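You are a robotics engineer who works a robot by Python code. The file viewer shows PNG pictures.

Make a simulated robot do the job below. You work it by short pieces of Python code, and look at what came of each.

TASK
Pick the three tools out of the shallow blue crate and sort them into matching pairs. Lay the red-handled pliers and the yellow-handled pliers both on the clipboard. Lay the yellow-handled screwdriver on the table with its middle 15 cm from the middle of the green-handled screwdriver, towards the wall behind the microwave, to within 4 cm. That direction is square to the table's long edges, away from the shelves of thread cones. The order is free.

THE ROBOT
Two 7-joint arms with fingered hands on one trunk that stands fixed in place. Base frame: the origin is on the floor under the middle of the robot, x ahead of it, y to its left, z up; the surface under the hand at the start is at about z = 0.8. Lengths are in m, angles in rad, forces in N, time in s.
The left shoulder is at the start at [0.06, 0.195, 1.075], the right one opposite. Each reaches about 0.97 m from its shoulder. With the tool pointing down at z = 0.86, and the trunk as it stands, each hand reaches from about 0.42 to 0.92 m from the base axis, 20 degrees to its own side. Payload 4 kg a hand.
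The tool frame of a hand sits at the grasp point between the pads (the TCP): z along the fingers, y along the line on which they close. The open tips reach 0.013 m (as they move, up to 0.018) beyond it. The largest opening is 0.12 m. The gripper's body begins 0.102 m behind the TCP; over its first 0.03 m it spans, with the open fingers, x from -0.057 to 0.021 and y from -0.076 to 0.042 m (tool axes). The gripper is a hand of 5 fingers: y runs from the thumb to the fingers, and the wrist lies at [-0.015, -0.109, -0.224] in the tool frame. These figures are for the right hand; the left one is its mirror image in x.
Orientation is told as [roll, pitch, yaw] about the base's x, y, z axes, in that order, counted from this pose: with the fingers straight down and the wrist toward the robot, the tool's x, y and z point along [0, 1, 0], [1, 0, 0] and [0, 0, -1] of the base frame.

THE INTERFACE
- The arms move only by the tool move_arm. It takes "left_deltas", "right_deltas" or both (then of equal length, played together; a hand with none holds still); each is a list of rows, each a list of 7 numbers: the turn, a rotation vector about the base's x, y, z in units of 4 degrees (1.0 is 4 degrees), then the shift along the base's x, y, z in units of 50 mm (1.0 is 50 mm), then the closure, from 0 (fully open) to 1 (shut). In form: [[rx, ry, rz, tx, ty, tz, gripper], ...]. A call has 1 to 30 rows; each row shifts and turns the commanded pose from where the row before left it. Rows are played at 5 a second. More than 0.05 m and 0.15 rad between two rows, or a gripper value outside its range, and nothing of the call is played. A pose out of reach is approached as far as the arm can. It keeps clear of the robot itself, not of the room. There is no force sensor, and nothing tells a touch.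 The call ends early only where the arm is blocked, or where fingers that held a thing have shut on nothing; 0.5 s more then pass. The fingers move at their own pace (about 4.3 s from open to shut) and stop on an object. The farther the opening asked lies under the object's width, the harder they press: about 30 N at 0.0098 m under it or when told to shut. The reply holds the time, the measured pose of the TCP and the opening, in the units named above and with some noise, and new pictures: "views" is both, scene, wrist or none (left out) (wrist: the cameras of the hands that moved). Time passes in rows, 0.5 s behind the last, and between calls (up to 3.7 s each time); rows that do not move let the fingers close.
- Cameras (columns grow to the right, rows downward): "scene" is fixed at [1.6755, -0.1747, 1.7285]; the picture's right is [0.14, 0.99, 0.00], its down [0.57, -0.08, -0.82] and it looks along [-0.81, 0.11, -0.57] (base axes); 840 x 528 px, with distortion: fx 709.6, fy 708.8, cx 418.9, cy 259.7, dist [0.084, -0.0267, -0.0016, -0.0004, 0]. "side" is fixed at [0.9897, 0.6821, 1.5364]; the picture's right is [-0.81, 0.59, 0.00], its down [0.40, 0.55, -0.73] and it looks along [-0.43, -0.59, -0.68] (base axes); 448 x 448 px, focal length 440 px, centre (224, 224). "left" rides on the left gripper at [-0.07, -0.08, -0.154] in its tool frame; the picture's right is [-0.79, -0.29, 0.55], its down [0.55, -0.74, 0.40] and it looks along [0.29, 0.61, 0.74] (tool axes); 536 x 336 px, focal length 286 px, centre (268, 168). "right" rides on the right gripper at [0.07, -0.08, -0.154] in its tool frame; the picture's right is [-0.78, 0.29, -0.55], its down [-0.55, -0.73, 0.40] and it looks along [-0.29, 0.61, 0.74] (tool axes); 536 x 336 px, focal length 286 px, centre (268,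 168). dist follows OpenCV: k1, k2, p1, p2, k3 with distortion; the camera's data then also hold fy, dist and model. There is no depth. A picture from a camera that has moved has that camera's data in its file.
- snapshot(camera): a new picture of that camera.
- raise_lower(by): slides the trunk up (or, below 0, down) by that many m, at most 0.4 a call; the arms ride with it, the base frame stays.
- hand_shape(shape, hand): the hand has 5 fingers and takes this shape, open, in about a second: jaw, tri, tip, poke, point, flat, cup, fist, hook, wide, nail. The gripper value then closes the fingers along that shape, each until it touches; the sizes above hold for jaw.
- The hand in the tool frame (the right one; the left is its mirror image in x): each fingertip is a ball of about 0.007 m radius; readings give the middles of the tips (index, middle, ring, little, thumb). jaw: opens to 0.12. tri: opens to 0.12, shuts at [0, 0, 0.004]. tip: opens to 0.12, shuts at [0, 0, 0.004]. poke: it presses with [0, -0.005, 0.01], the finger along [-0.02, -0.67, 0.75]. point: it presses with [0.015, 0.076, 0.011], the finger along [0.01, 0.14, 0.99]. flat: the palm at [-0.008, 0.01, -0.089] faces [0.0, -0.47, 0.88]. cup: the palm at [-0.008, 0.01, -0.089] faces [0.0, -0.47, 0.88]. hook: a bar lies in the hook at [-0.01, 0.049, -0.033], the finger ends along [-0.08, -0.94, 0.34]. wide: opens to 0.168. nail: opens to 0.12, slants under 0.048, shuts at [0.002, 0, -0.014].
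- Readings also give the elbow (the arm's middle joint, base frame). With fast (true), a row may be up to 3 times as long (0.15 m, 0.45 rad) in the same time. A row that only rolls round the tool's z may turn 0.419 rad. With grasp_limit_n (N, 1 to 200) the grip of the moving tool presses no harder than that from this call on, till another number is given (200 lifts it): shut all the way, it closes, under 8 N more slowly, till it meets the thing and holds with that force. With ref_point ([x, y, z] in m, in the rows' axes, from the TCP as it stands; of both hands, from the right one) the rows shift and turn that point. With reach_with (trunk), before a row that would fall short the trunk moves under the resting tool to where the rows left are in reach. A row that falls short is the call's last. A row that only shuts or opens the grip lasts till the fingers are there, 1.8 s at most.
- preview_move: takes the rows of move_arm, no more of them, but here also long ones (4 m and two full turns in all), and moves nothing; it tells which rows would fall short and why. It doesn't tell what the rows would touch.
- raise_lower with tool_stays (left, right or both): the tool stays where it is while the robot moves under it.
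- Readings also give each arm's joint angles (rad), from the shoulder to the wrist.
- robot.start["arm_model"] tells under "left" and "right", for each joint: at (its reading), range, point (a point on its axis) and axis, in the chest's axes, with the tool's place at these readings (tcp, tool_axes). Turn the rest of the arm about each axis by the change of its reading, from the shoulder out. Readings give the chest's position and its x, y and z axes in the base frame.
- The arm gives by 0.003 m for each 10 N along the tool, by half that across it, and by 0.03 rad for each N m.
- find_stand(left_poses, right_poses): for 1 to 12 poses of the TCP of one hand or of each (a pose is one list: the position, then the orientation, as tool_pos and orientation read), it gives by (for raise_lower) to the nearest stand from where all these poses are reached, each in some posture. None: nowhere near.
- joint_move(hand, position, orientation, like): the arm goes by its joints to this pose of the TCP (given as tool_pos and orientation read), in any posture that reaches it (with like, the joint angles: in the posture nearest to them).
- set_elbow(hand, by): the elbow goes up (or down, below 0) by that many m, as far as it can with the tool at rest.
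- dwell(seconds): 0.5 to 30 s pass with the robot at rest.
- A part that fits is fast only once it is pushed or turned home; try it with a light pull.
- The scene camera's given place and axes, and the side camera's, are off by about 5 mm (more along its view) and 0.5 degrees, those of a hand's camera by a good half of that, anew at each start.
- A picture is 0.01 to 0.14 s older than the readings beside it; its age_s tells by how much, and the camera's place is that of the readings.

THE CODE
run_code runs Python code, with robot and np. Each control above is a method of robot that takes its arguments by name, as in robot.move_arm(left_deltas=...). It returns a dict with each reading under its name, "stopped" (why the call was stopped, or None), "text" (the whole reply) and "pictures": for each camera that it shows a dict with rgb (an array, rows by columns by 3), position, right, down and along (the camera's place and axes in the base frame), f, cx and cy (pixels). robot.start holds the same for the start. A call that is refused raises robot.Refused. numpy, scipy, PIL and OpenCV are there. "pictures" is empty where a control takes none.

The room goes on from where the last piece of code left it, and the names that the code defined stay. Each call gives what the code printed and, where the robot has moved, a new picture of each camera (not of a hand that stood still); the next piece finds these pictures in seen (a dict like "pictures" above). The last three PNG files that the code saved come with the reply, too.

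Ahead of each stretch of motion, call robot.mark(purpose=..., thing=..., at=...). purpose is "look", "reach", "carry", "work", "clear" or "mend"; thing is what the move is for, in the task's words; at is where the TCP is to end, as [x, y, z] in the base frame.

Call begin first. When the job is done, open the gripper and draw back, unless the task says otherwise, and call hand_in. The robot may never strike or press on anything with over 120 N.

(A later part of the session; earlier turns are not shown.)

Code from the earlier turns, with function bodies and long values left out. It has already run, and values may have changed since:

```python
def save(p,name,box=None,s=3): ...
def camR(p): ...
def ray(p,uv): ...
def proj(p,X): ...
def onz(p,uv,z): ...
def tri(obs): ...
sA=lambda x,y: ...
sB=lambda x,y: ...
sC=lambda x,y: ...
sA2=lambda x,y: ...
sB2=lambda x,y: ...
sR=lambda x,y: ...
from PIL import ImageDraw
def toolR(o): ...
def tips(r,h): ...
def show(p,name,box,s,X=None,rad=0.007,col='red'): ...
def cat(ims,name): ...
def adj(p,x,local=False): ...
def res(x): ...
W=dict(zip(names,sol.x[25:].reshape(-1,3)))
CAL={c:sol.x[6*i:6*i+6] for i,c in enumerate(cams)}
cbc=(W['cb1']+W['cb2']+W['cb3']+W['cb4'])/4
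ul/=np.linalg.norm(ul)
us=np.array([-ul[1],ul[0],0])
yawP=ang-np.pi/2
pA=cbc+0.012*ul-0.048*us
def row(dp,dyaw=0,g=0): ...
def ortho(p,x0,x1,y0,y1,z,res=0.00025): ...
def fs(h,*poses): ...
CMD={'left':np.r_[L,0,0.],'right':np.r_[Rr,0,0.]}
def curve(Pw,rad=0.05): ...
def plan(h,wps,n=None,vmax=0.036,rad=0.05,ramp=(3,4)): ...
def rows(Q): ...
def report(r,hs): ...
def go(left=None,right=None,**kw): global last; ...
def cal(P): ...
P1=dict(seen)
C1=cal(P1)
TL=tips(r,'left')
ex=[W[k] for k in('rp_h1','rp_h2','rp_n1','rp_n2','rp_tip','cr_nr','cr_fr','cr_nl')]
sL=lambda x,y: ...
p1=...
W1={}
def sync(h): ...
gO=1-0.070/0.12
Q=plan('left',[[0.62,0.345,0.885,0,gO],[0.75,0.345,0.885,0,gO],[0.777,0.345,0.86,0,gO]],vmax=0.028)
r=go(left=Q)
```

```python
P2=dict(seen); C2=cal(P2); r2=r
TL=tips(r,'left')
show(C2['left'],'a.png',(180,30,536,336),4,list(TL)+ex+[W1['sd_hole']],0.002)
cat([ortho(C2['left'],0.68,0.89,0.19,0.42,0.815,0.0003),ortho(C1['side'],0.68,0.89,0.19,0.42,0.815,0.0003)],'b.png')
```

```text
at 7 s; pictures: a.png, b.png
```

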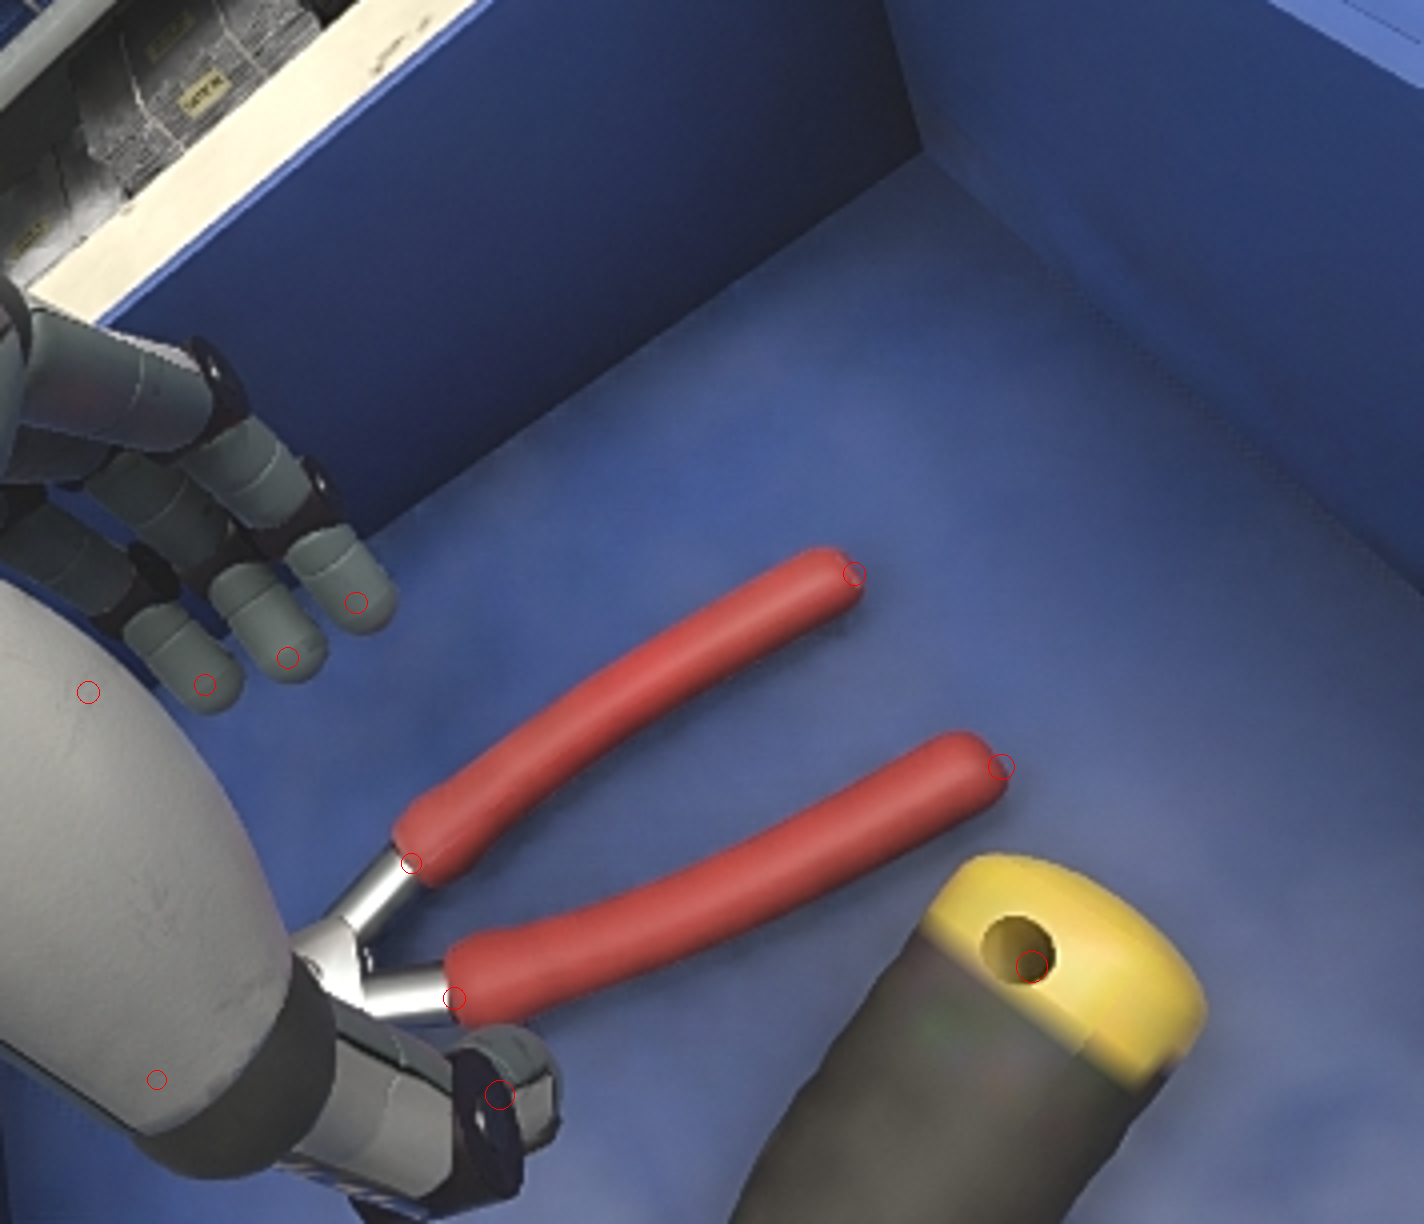

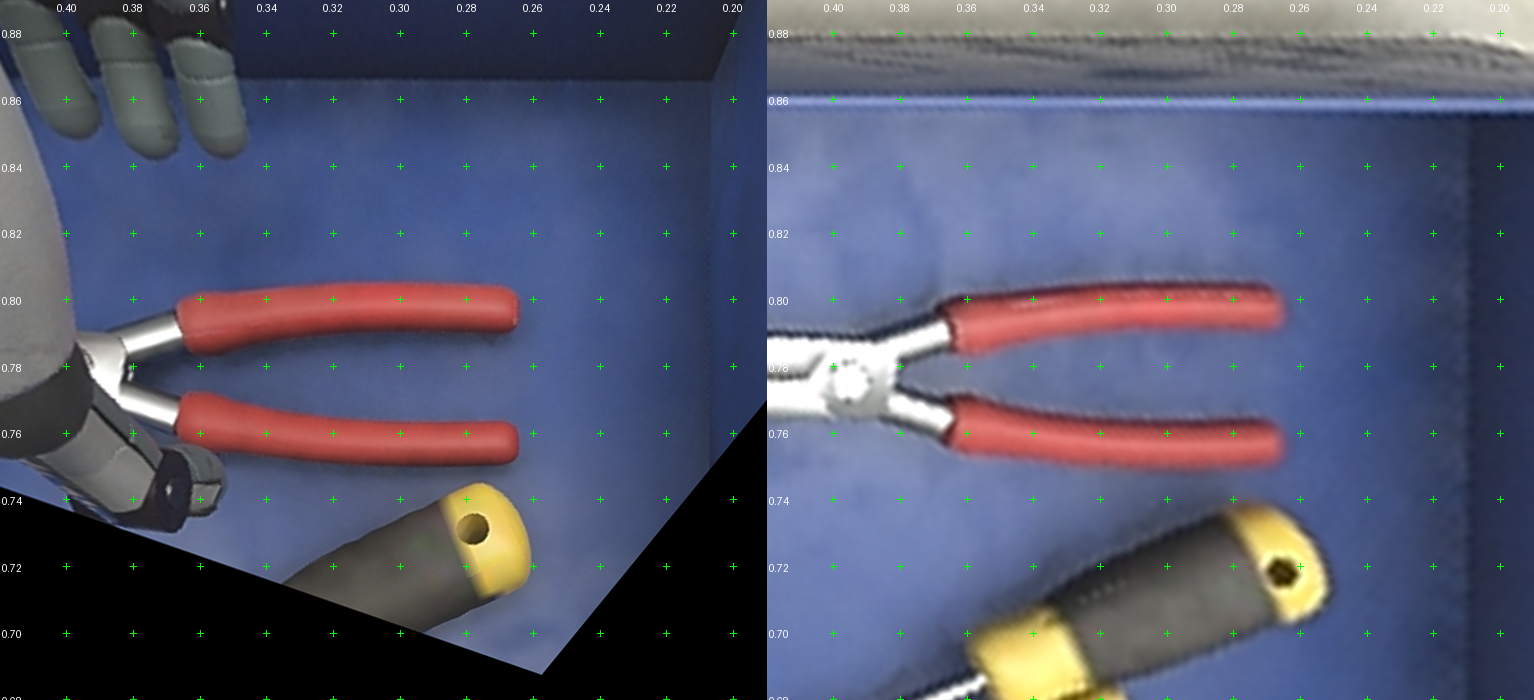

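```python
sync('left')
Q=plan('left',[[0.7778,0.345,0.8185,0,gO]],n=4,ramp=(1.5,3))
r=go(left=Q)
def grip(h,g,n=1):
    Q=np.repeat(CMD[h][None],n+1,0); Q[1:,4]=g; return Q
if not r['stopped'] and abs(r['left_tool_pos'][2]-0.8185)<0.002:
    r=go(left=grip('left',1.0),grasp_limit_n=25)
```

```text
t 7.9 stopped None
left cmd [0.7778 0.345  0.8185 0.     0.4167] 
 pos [0.7775, 0.3447, 0.8186] [0.001, 0.003, 0.0] gap 0.0705 
 tips [[-0.006, 0.0428, 0.0053], [0.0111, 0.0414, 0.0056], [0.0269, 0.0432, 0.0003], [0.0419, 0.0452, -0.0152], [0.0001, -0.0433, 0.0042]] 
 elbow [0.3745, 0.25, 1.2355]
t 9.9 stopped None
left cmd [0.7778 0.345  0.8185 0.     1.    ] 
 pos [0.7762, 0.3443, 0.8186] [0.001, 0.003, 0.0] gap 0.0382 
 tips [[-0.0048, 0.0278, 0.0048], [0.0125, 0.0269, 0.0053], [0.0267, 0.0226, 0.0004], [0.0415, 0.0232, -0.0149], [-0.0003, -0.0305, 0.0039]] 
 elbow [0.3728, 0.2506, 1.236]
at 10 s; pictures: scene, left, side
```

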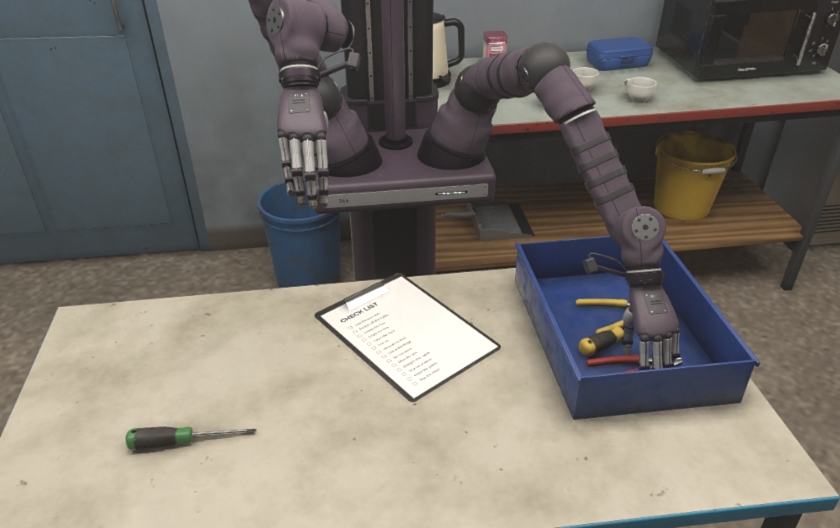

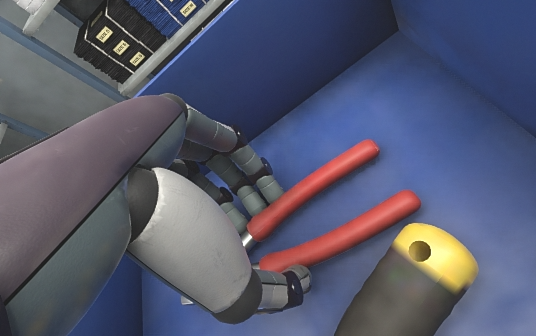

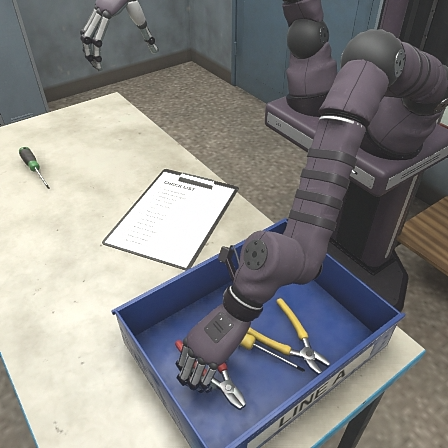

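```python
P3=dict(seen); r3=r
tA=pA-0.006*ul
robot.mark(purpose='carry',thing='red-handled pliers',at=[float(tA[0]),float(tA[1]),0.82])
Q=plan('left',[[0.7778,0.345,0.86,0,1],[0.77,0.338,0.93,0,1]],vmax=0.028,ramp=(4,2))
print(len(Q)); r=go(left=Q)
```

```text
9
t 11.9 stopped None
left cmd [0.77  0.338 0.93  0.    1.   ] 
 pos [0.7704, 0.3364, 0.9288] [0.001, 0.003, 0.002] gap 0.0377 
 tips [[-0.0048, 0.0278, 0.0048], [0.0109, 0.0271, 0.0053], [0.0285, 0.0208, 0.0003], [0.0415, 0.0232, -0.0149], [-0.0003, -0.0287, 0.004]] 
 elbow [0.3374, 0.2224, 1.2889]
at 12 s; pictures: scene, left, side
```

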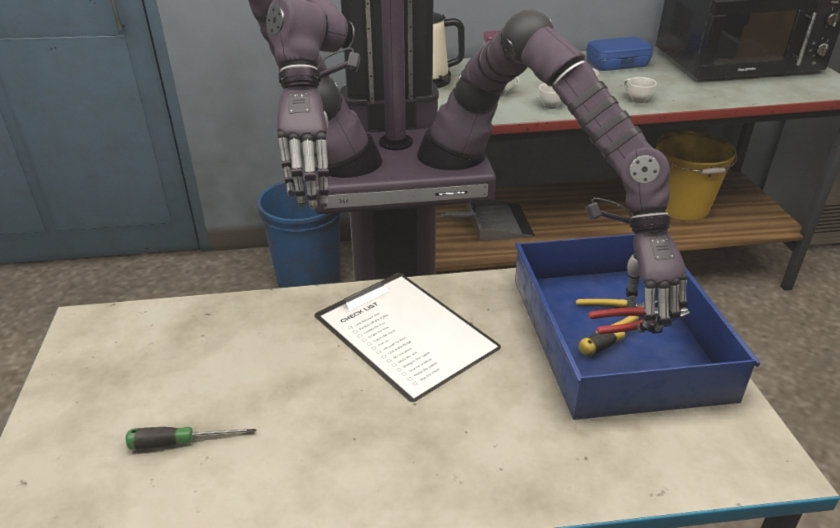

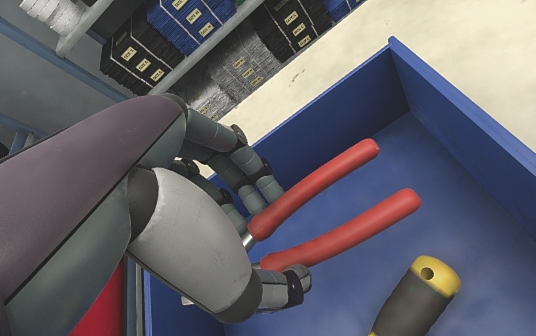

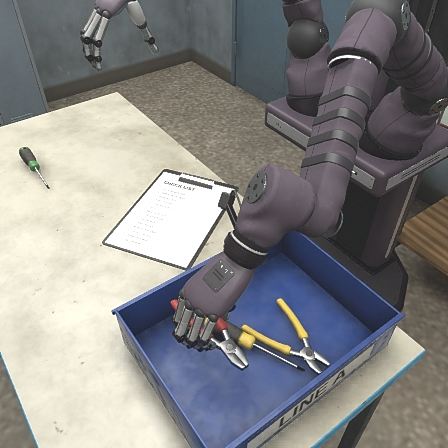

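```python
sync('left')
tA=cbc+0.006*ul-0.05*us
Q=plan('left',[[0.762,0.315,0.955,-0.05,1],[tA[0]+0.012,tA[1]+0.04,0.95,yawP*0.93,1],[tA[0],tA[1],0.88,yawP,1],[tA[0],tA[1],0.8205,yawP,1]],vmax=0.036,ramp=(3,7),rad=0.07)
print(len(Q)); print(robot.preview_move(left_deltas=rows(Q))['text']); r=go(left=Q)
```

```text
23
every row is in reach
left fingertips at the last pose, as now bent (base frame): [[0.65, -0.117, 0.815], [0.663, -0.107, 0.815], [0.674, -0.093, 0.82], [0.687, -0.088, 0.835], [0.624, -0.066, 0.816]]
t 16.7 stopped None
left cmd [ 0.6411 -0.0918  0.8205 -1.0172  1.    ] 
 pos [0.6411, -0.0911, 0.8212] [0.002, -0.001, -1.018] gap 0.0376 
 tips [[-0.0048, 0.0278, 0.0048], [0.0109, 0.0271, 0.0053], [0.0277, 0.0195, -0.0001], [0.0415, 0.0232, -0.0149], [0.0003, -0.0299, 0.0039]] 
 elbow [0.3453, 0.1476, 1.2787]
at 17 s; pictures: scene, left, side
```

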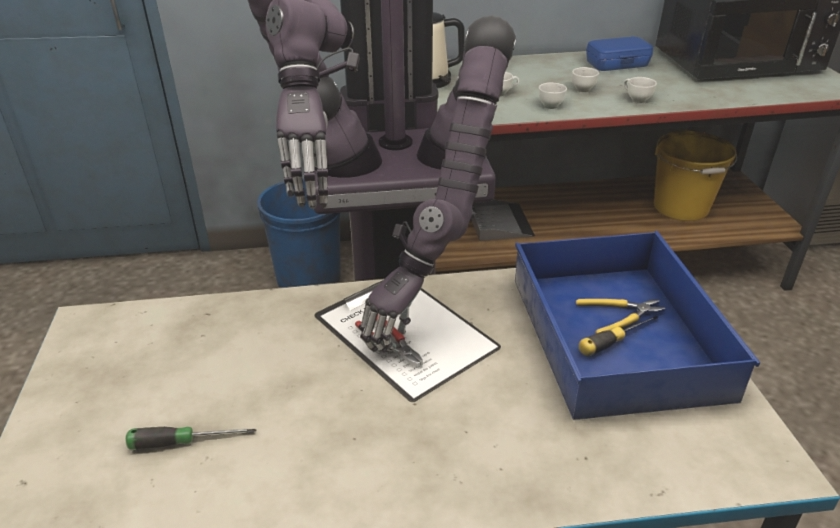

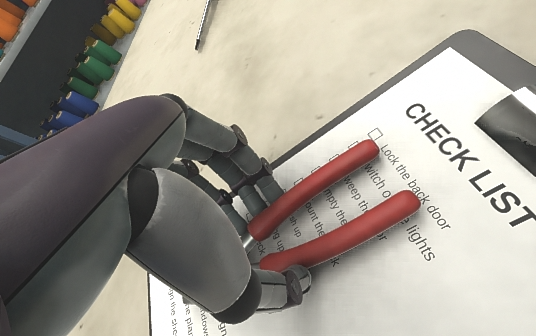

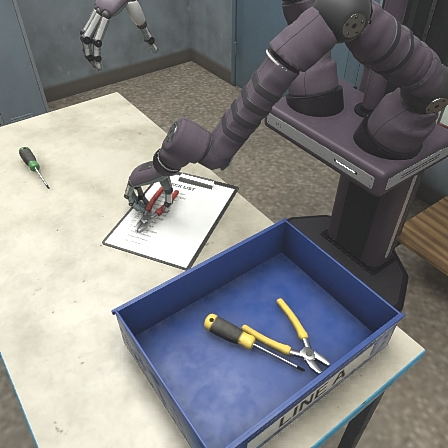

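```python
sync('left')
Q=plan('left',[[CMD['left'][0],CMD['left'][1],0.819,yawP,1]],n=1)
r=go(left=Q)
robot.mark(purpose='clear',thing='red-handled pliers',at=[float(tA[0]),float(tA[1]),0.90])
r=go(left=grip('left',1-0.068/0.12))
Q=plan('left',[[tA[0],tA[1],0.86,yawP,CMD['left'][4]],[tA[0]-0.004,tA[1]+0.012,0.90,yawP+0.03,CMD['left'][4]]],n=4,ramp=(3,1))
r=go(left=Q)
```

```text
t 17.6 stopped None
left cmd [ 0.6411 -0.0911  0.819  -1.0172  1.    ] 
 pos [0.6392, -0.0914, 0.8183] [0.004, -0.003, -1.018] gap 0.0376 
 tips [[-0.0048, 0.0278, 0.0048], [0.0109, 0.0271, 0.0053], [0.0277, 0.0195, -0.0001], [0.0415, 0.0232, -0.0149], [0.0003, -0.0299, 0.0039]] 
 elbow [0.3461, 0.1457, 1.2788]
t 19.7 stopped None
left cmd [ 0.6411 -0.0911  0.819  -1.0172  0.4333] 
 pos [0.6392, -0.0896, 0.8194] [0.002, -0.001, -1.018] gap 0.0688 
 tips [[-0.0046, 0.042, 0.0045], [0.0111, 0.0406, 0.0048], [0.0282, 0.0423, 0.0], [0.0426, 0.0445, -0.015], [0.0002, -0.0422, 0.0042]] 
 elbow [0.3478, 0.1511, 1.2808]
t 21.1 stopped None
left cmd [ 0.6371 -0.0798  0.9    -0.9872  0.4333] 
 pos [0.6358, -0.079, 0.9004] [0.0, 0.0, -0.984] gap 0.0688 
 tips [[-0.0046, 0.042, 0.0045], [0.0111, 0.0406, 0.0048], [0.0282, 0.0423, 0.0], [0.0426, 0.0445, -0.015], [0.0002, -0.0422, 0.0042]] 
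 elbow [0.3014, 0.1387, 1.3257]
at 21 s; pictures: scene, left, side
```

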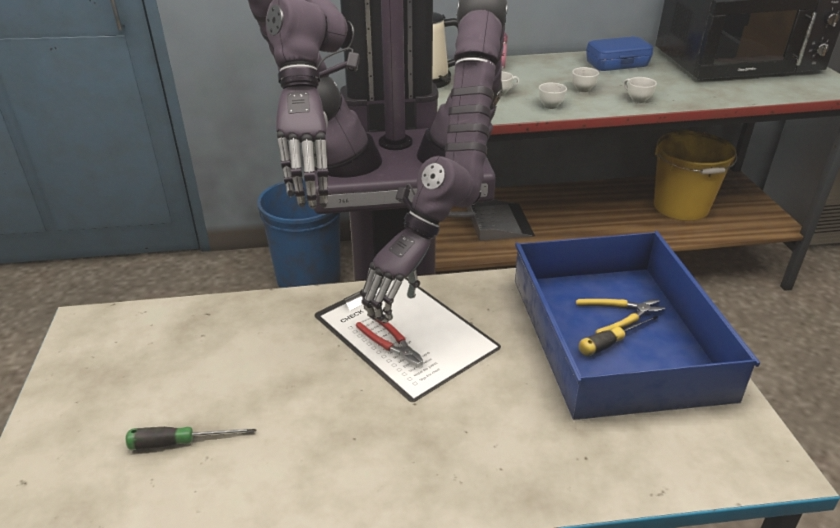

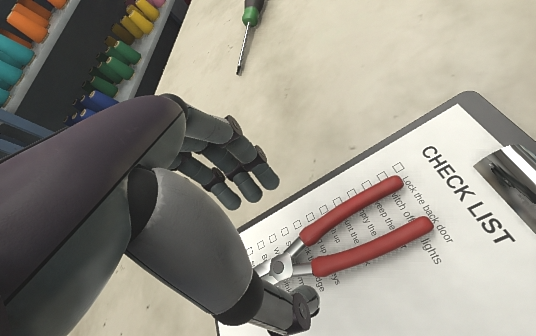

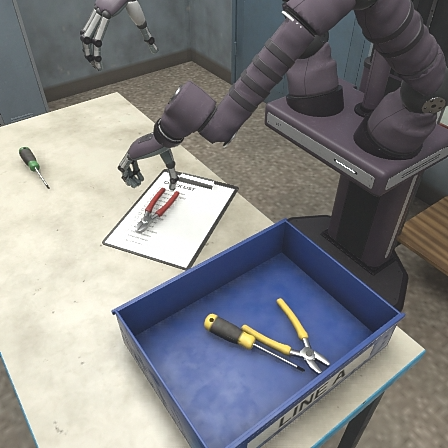

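```python
P4=dict(seen); C4=cal(P4)
sync('left');sync('right')
ySD=0.445; dSD=np.array([-np.sin(ySD),np.cos(ySD),0]); gp=np.array([0.7265,0.2777,0])+0.035*dSD
gS=1-0.054/0.12; gY=1-0.10/0.12
def pad(Q,a,n): return np.vstack([np.repeat(Q[:1],a,0),Q,np.repeat(Q[-1:],n+1-a-len(Q),0)])
QL=plan('left',[[0.615,0.02,0.99,-0.8,0.39],[0.52,0.53,1.02,0,gY]],vmax=0.040,rad=0.08,ramp=(2,4))
QR=plan('right',[[gp[0]-0.005,gp[1]-0.02,1.0,ySD,gS],[gp[0],gp[1],0.93,ySD,gS],[gp[0],gp[1],0.875,ySD,gS]],vmax=0.036,rad=0.08,ramp=(4,5))
print(len(QL),len(QR),gp)
n=29; QL=pad(QL,0,n); QR=pad(QR,n+1-len(QR),n)
print(np.linalg.norm(QL[:,:3]-QR[:,:3],axis=1))
print(robot.preview_move(left_deltas=rows(QL)+[row([0,0,0],0,gY)],right_deltas=rows(QR)+[row([0,0,-0.053],0,gS)])['text'])
```

```text
22 24 [0.7114 0.3093 0.    ]
[0.2804 0.2778 0.2717 0.2678 0.2733 0.2894 0.3135 0.3385 0.3571 0.3683 0.3721 0.3726 0.374  0.3762 0.3793 0.3833 0.388  0.3935 0.3954 0.3893 0.3754 0.354
 0.3304 0.3113 0.3033 0.3067 0.3134 0.3202 0.3246 0.3262]
every row is in reach
left fingertips at the last pose, as now bent (base frame): [[0.561, 0.526, 1.014], [0.56, 0.542, 1.014], [0.561, 0.559, 1.019], [0.563, 0.573, 1.034], [0.477, 0.531, 1.015]]
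right fingertips at the last pose, as now bent (base frame): [[0.767, 0.345, 0.818], [0.774, 0.33, 0.818], [0.782, 0.315, 0.823], [0.789, 0.302, 0.841], [0.648, 0.282, 0.821]]
at 21 s; pictures: scene, side
```

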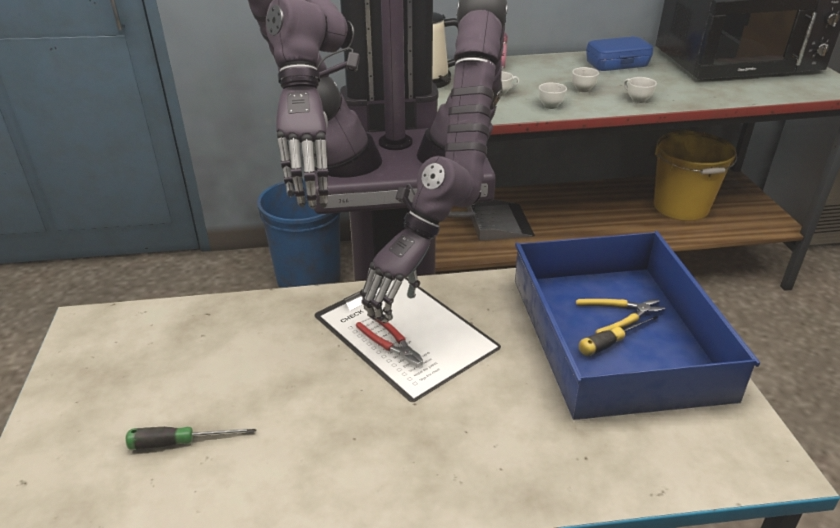

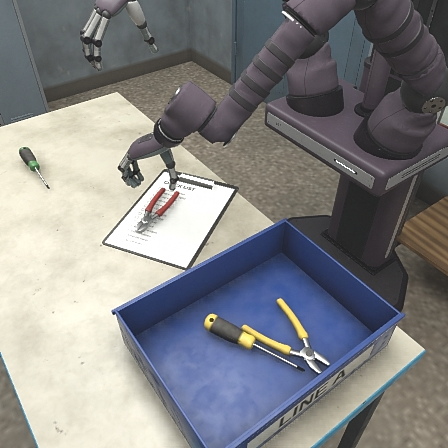

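```python
robot.mark(purpose='reach',thing='yellow-handled screwdriver',at=[float(gp[0]),float(gp[1]),0.823])
r=go(left=QL,right=QR)
```

```text
t 28.2 stopped None
left cmd [0.52   0.53   1.02   0.     0.1667] 
 pos [0.5198, 0.5308, 1.0176] [-0.004, -0.002, -0.001] gap 0.0991 
 tips [[-0.0065, 0.0559, 0.0052], [0.0122, 0.0559, 0.0047], [0.0272, 0.0574, 0.0011], [0.0427, 0.06, -0.0144], [0.0008, -0.057, 0.0047]] 
 elbow [0.157, 0.3183, 1.3936]
right cmd [0.7114 0.3093 0.875  0.445  0.55  ] 
 pos [0.7092, 0.3108, 0.8757] [-0.003, 0.003, 0.449] gap 0.0541 
 tips [[0.0062, 0.033, 0.0051], [-0.0113, 0.0334, 0.0044], [-0.0279, 0.035, 0.0007], [-0.0426, 0.0379, -0.0157], [0.0005, -0.035, 0.0039]] 
 elbow [0.3401, 0.014, 1.1481]
at 28 s; pictures: scene, right, left, side
```

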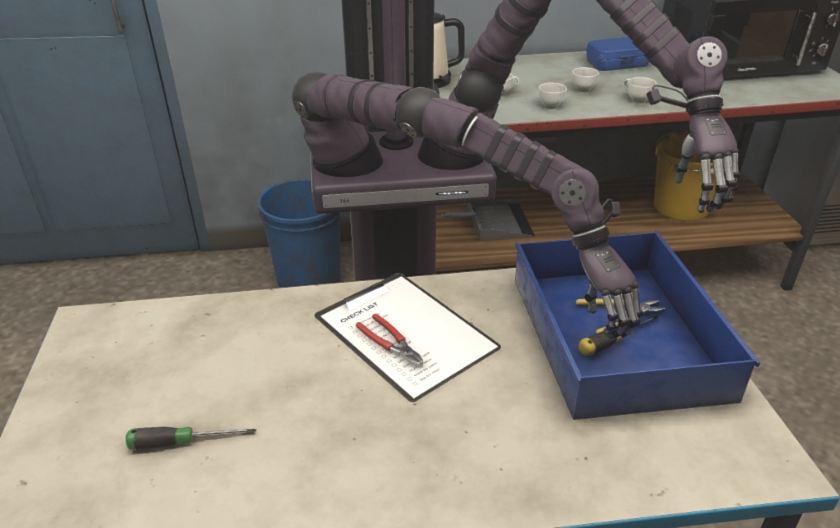

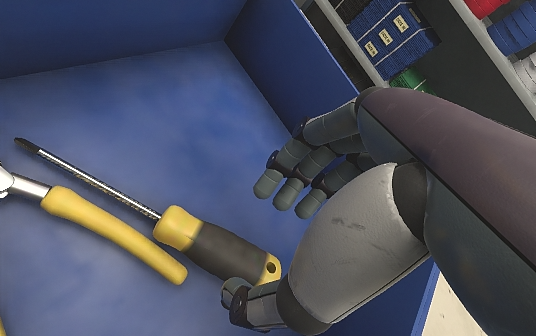

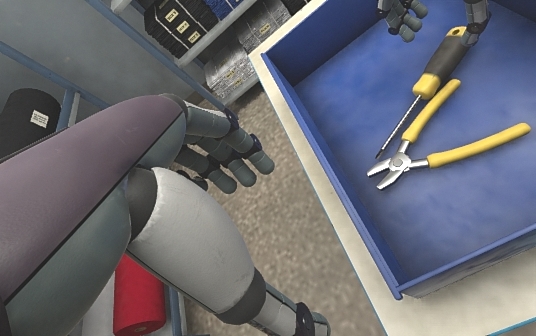

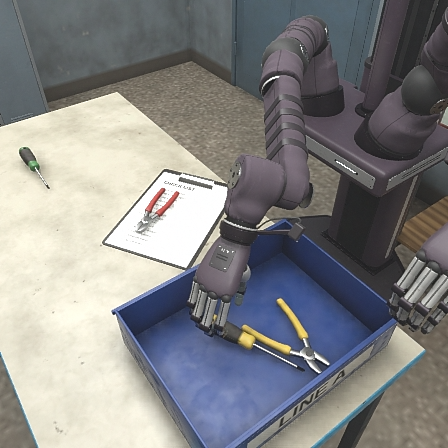

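```python
P5=dict(seen); C5=cal(P5)
def mk(im,X,x1,y1,res,rad=0.007):
    d=ImageDraw.Draw(im)
    for x in X:
        u,v=(y1-x[1])/res,(x1-x[0])/res; q=rad/res; d.ellipse([u-q,v-q,u+q,v+q],outline='red')
    return im
T=np.array([gp[0],gp[1],0.823])+np.array(r['right_fingertips'])@toolR([0,0,ySD]).T
cat([mk(ortho(C5[c],0.56,0.78,0.24,0.48,0.821,0.0003),T,0.78,0.48,0.0003) for c in('right','left')],'a.png')
```

```text
at 28 s; pictures: a.png
```

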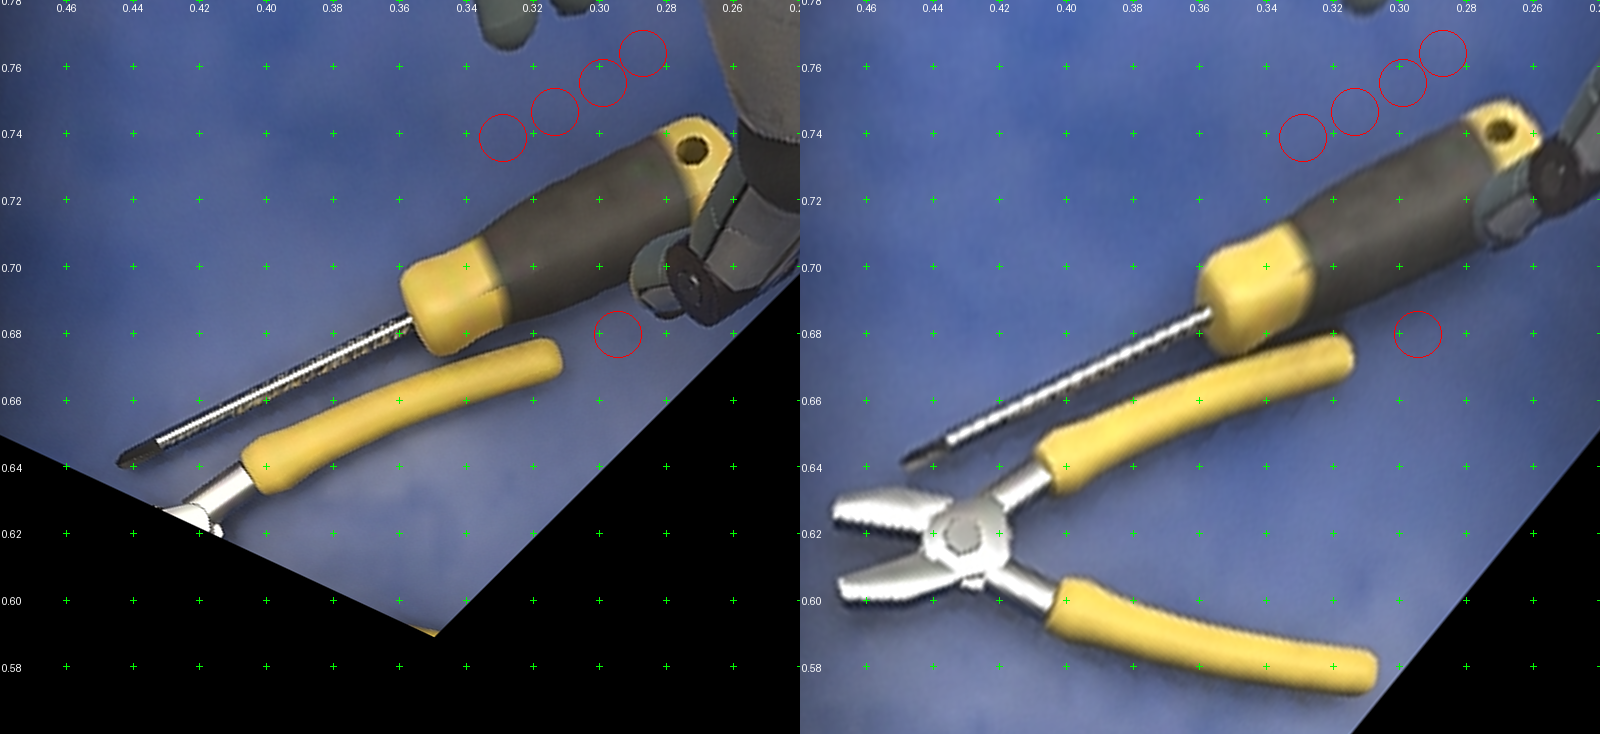

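```python
sync('right')
Q=plan('right',[[0.7118,0.3102,0.8235,ySD,gS]],n=4,ramp=(1.5,3))
r=go(right=Q)
if not r['stopped'] and abs(r['right_tool_pos'][2]-0.8235)<0.003:
    r=go(right=grip('right',1.0),grasp_limit_n=20)
```

```text
t 29.4 stopped None
right cmd [0.7118 0.3102 0.8235 0.445  0.55  ] 
 pos [0.7116, 0.309, 0.8238] [-0.003, 0.003, 0.449] gap 0.0541 
 tips [[0.0062, 0.033, 0.0051], [-0.0113, 0.0334, 0.0044], [-0.0279, 0.035, 0.0007], [-0.0426, 0.0379, -0.0157], [0.0005, -0.035, 0.0039]] 
 elbow [0.3434, 0.0142, 1.1153]
t 32.4 stopped None
right cmd [0.7118 0.3102 0.8235 0.445  1.    ] 
 pos [0.7128, 0.31, 0.8243] [-0.001, 0.001, 0.449] gap 0.016 
 tips [[0.0057, 0.011, 0.005], [-0.0118, 0.0076, 0.0054], [-0.027, 0.0055, 0.0001], [-0.0414, 0.0033, -0.015], [0.001, -0.0317, 0.0037]] 
 elbow [0.3434, 0.0142, 1.1153]
at 32 s; pictures: scene, right, side
```

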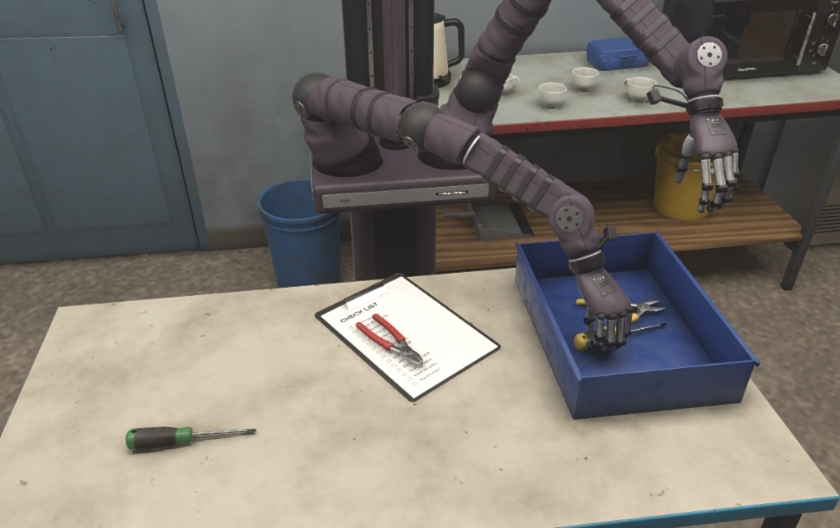

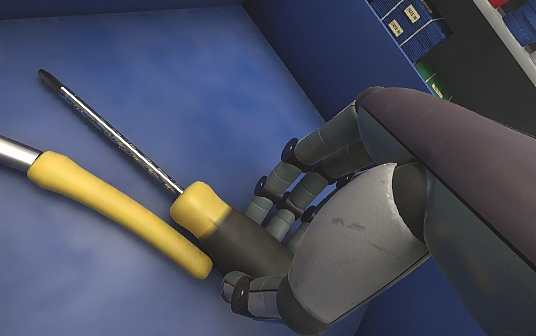

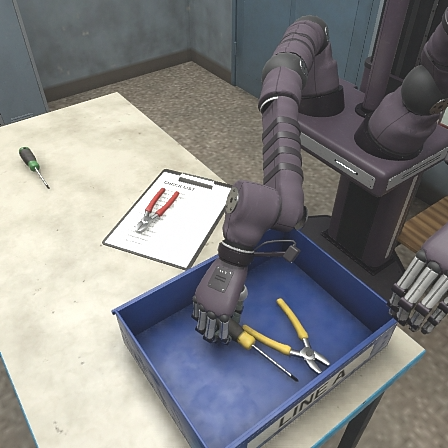

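```python
P6=dict(seen); P6['left']=robot.snapshot(camera='left')['pictures']['left']; C6=cal(P6); r6=r
T=tips(r,'right')
cat([show(C6['right'],None,(150,150,350,336),4,T),show(C6['left'],None,(370,0,536,186),4,T)],'a.png')
cat([mk(ortho(C6[c],0.56,0.78,0.24,0.48,0.818,0.0003),T,0.78,0.48,0.0003) for c in('right','left')],'b.png')
```

```text
at 32 s; pictures: a.png, b.png
```

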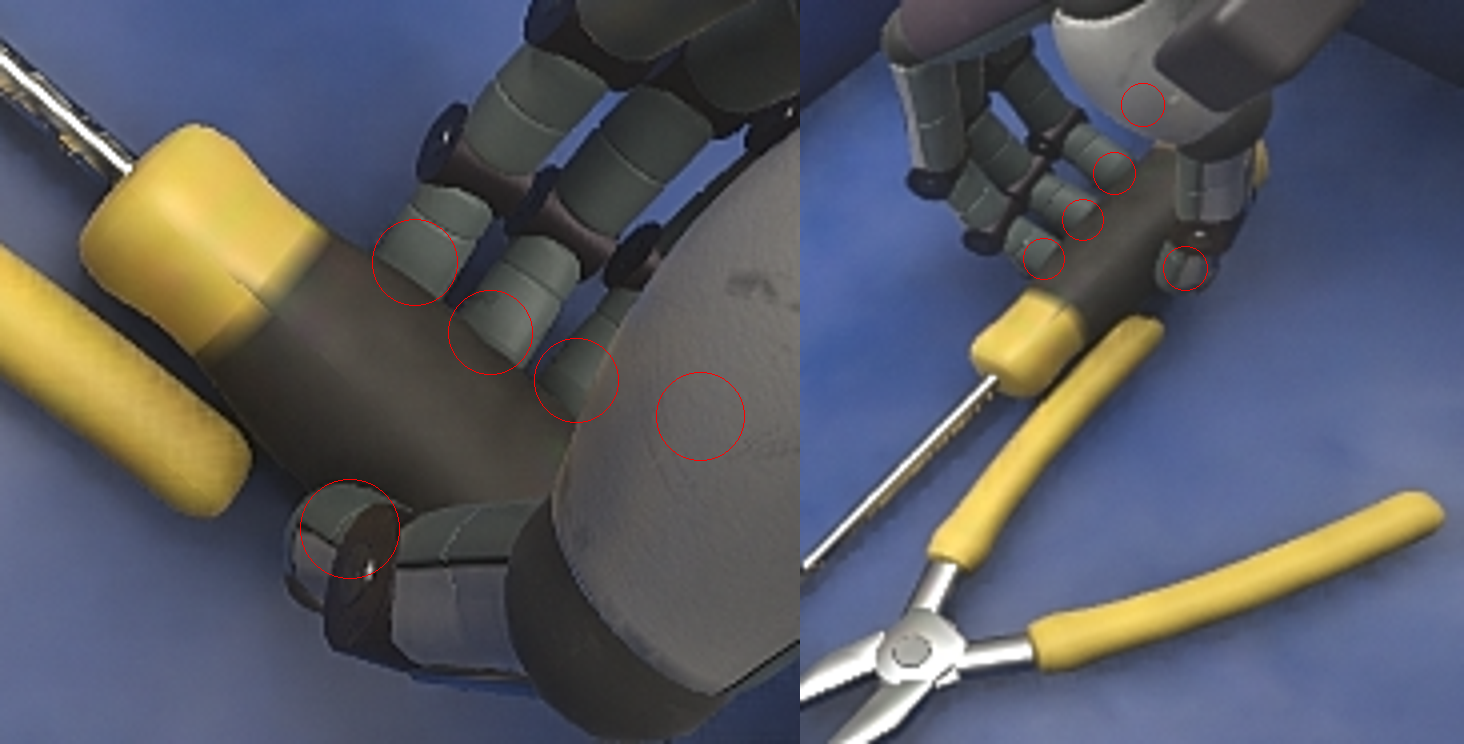

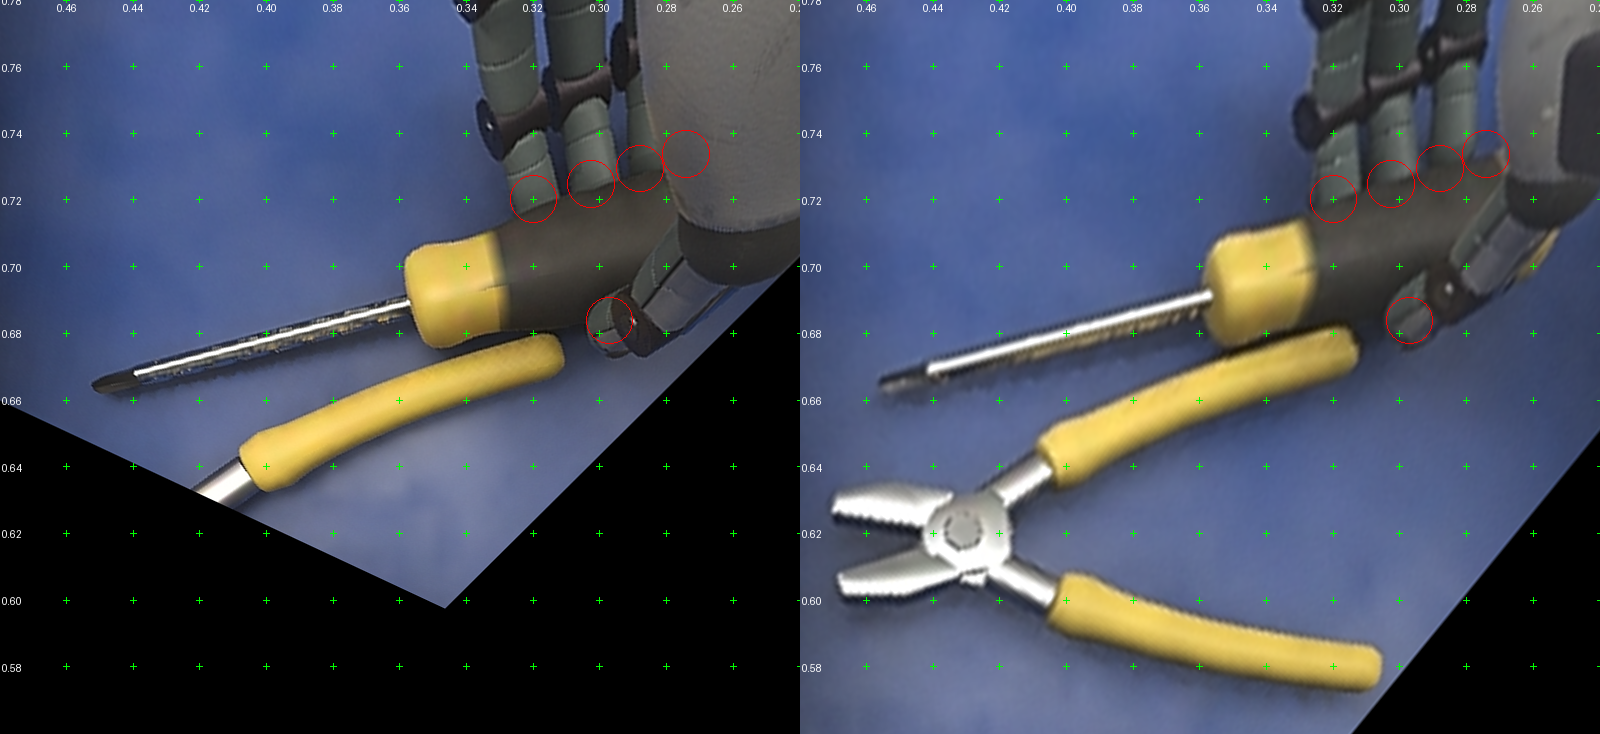

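```python
sync('right')
robot.mark(purpose='carry',thing='yellow-handled screwdriver',at=[0.683,-0.484,0.82])
Q=plan('right',[[0.7135,0.310,0.865,ySD,1],[0.712,0.302,0.935,ySD,1]],vmax=0.028,ramp=(4,2))
print(len(Q)); r=go(right=Q)
```

```text
8
t 34.2 stopped None
right cmd [0.712 0.302 0.935 0.445 1.   ] 
 pos [0.711, 0.3023, 0.9346] [-0.003, 0.001, 0.449] gap 0.0153 
 tips [[0.0057, 0.0103, 0.0068], [-0.0117, 0.0072, 0.005], [-0.027, 0.0055, 0.0001], [-0.0414, 0.0033, -0.015], [-0.0006, -0.0323, 0.004]] 
 elbow [0.3414, 0.0001, 1.1754]
at 34 s; pictures: scene, right, side
```

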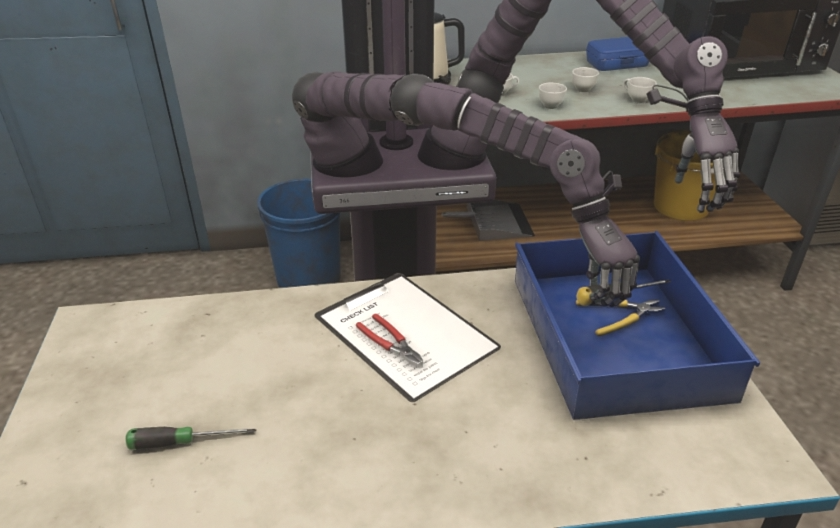

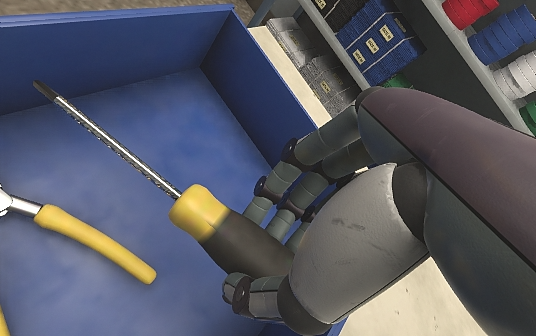

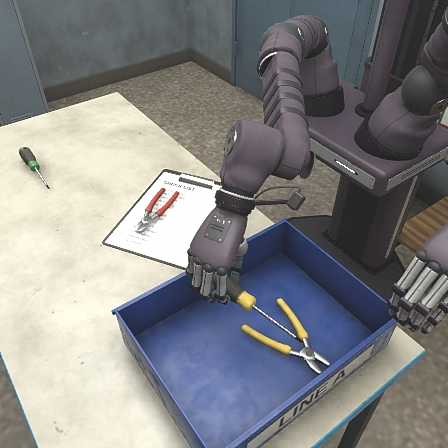

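```python
P7=dict(seen); P7['left']=robot.snapshot(camera='left')['pictures']['left']; C7=cal(P7); r7=r
cat([show(C7['scene'],None,(565,255,685,345),7),show(C7['side'],None,(215,270,335,380),7)],'a.png')
show(C7['right'],'b.png',(0,50,320,336),4)
show(C7['left'],'c.png',(236,0,536,236),4)
```

```text
at 34 s; pictures: a.png, b.png, c.png
```

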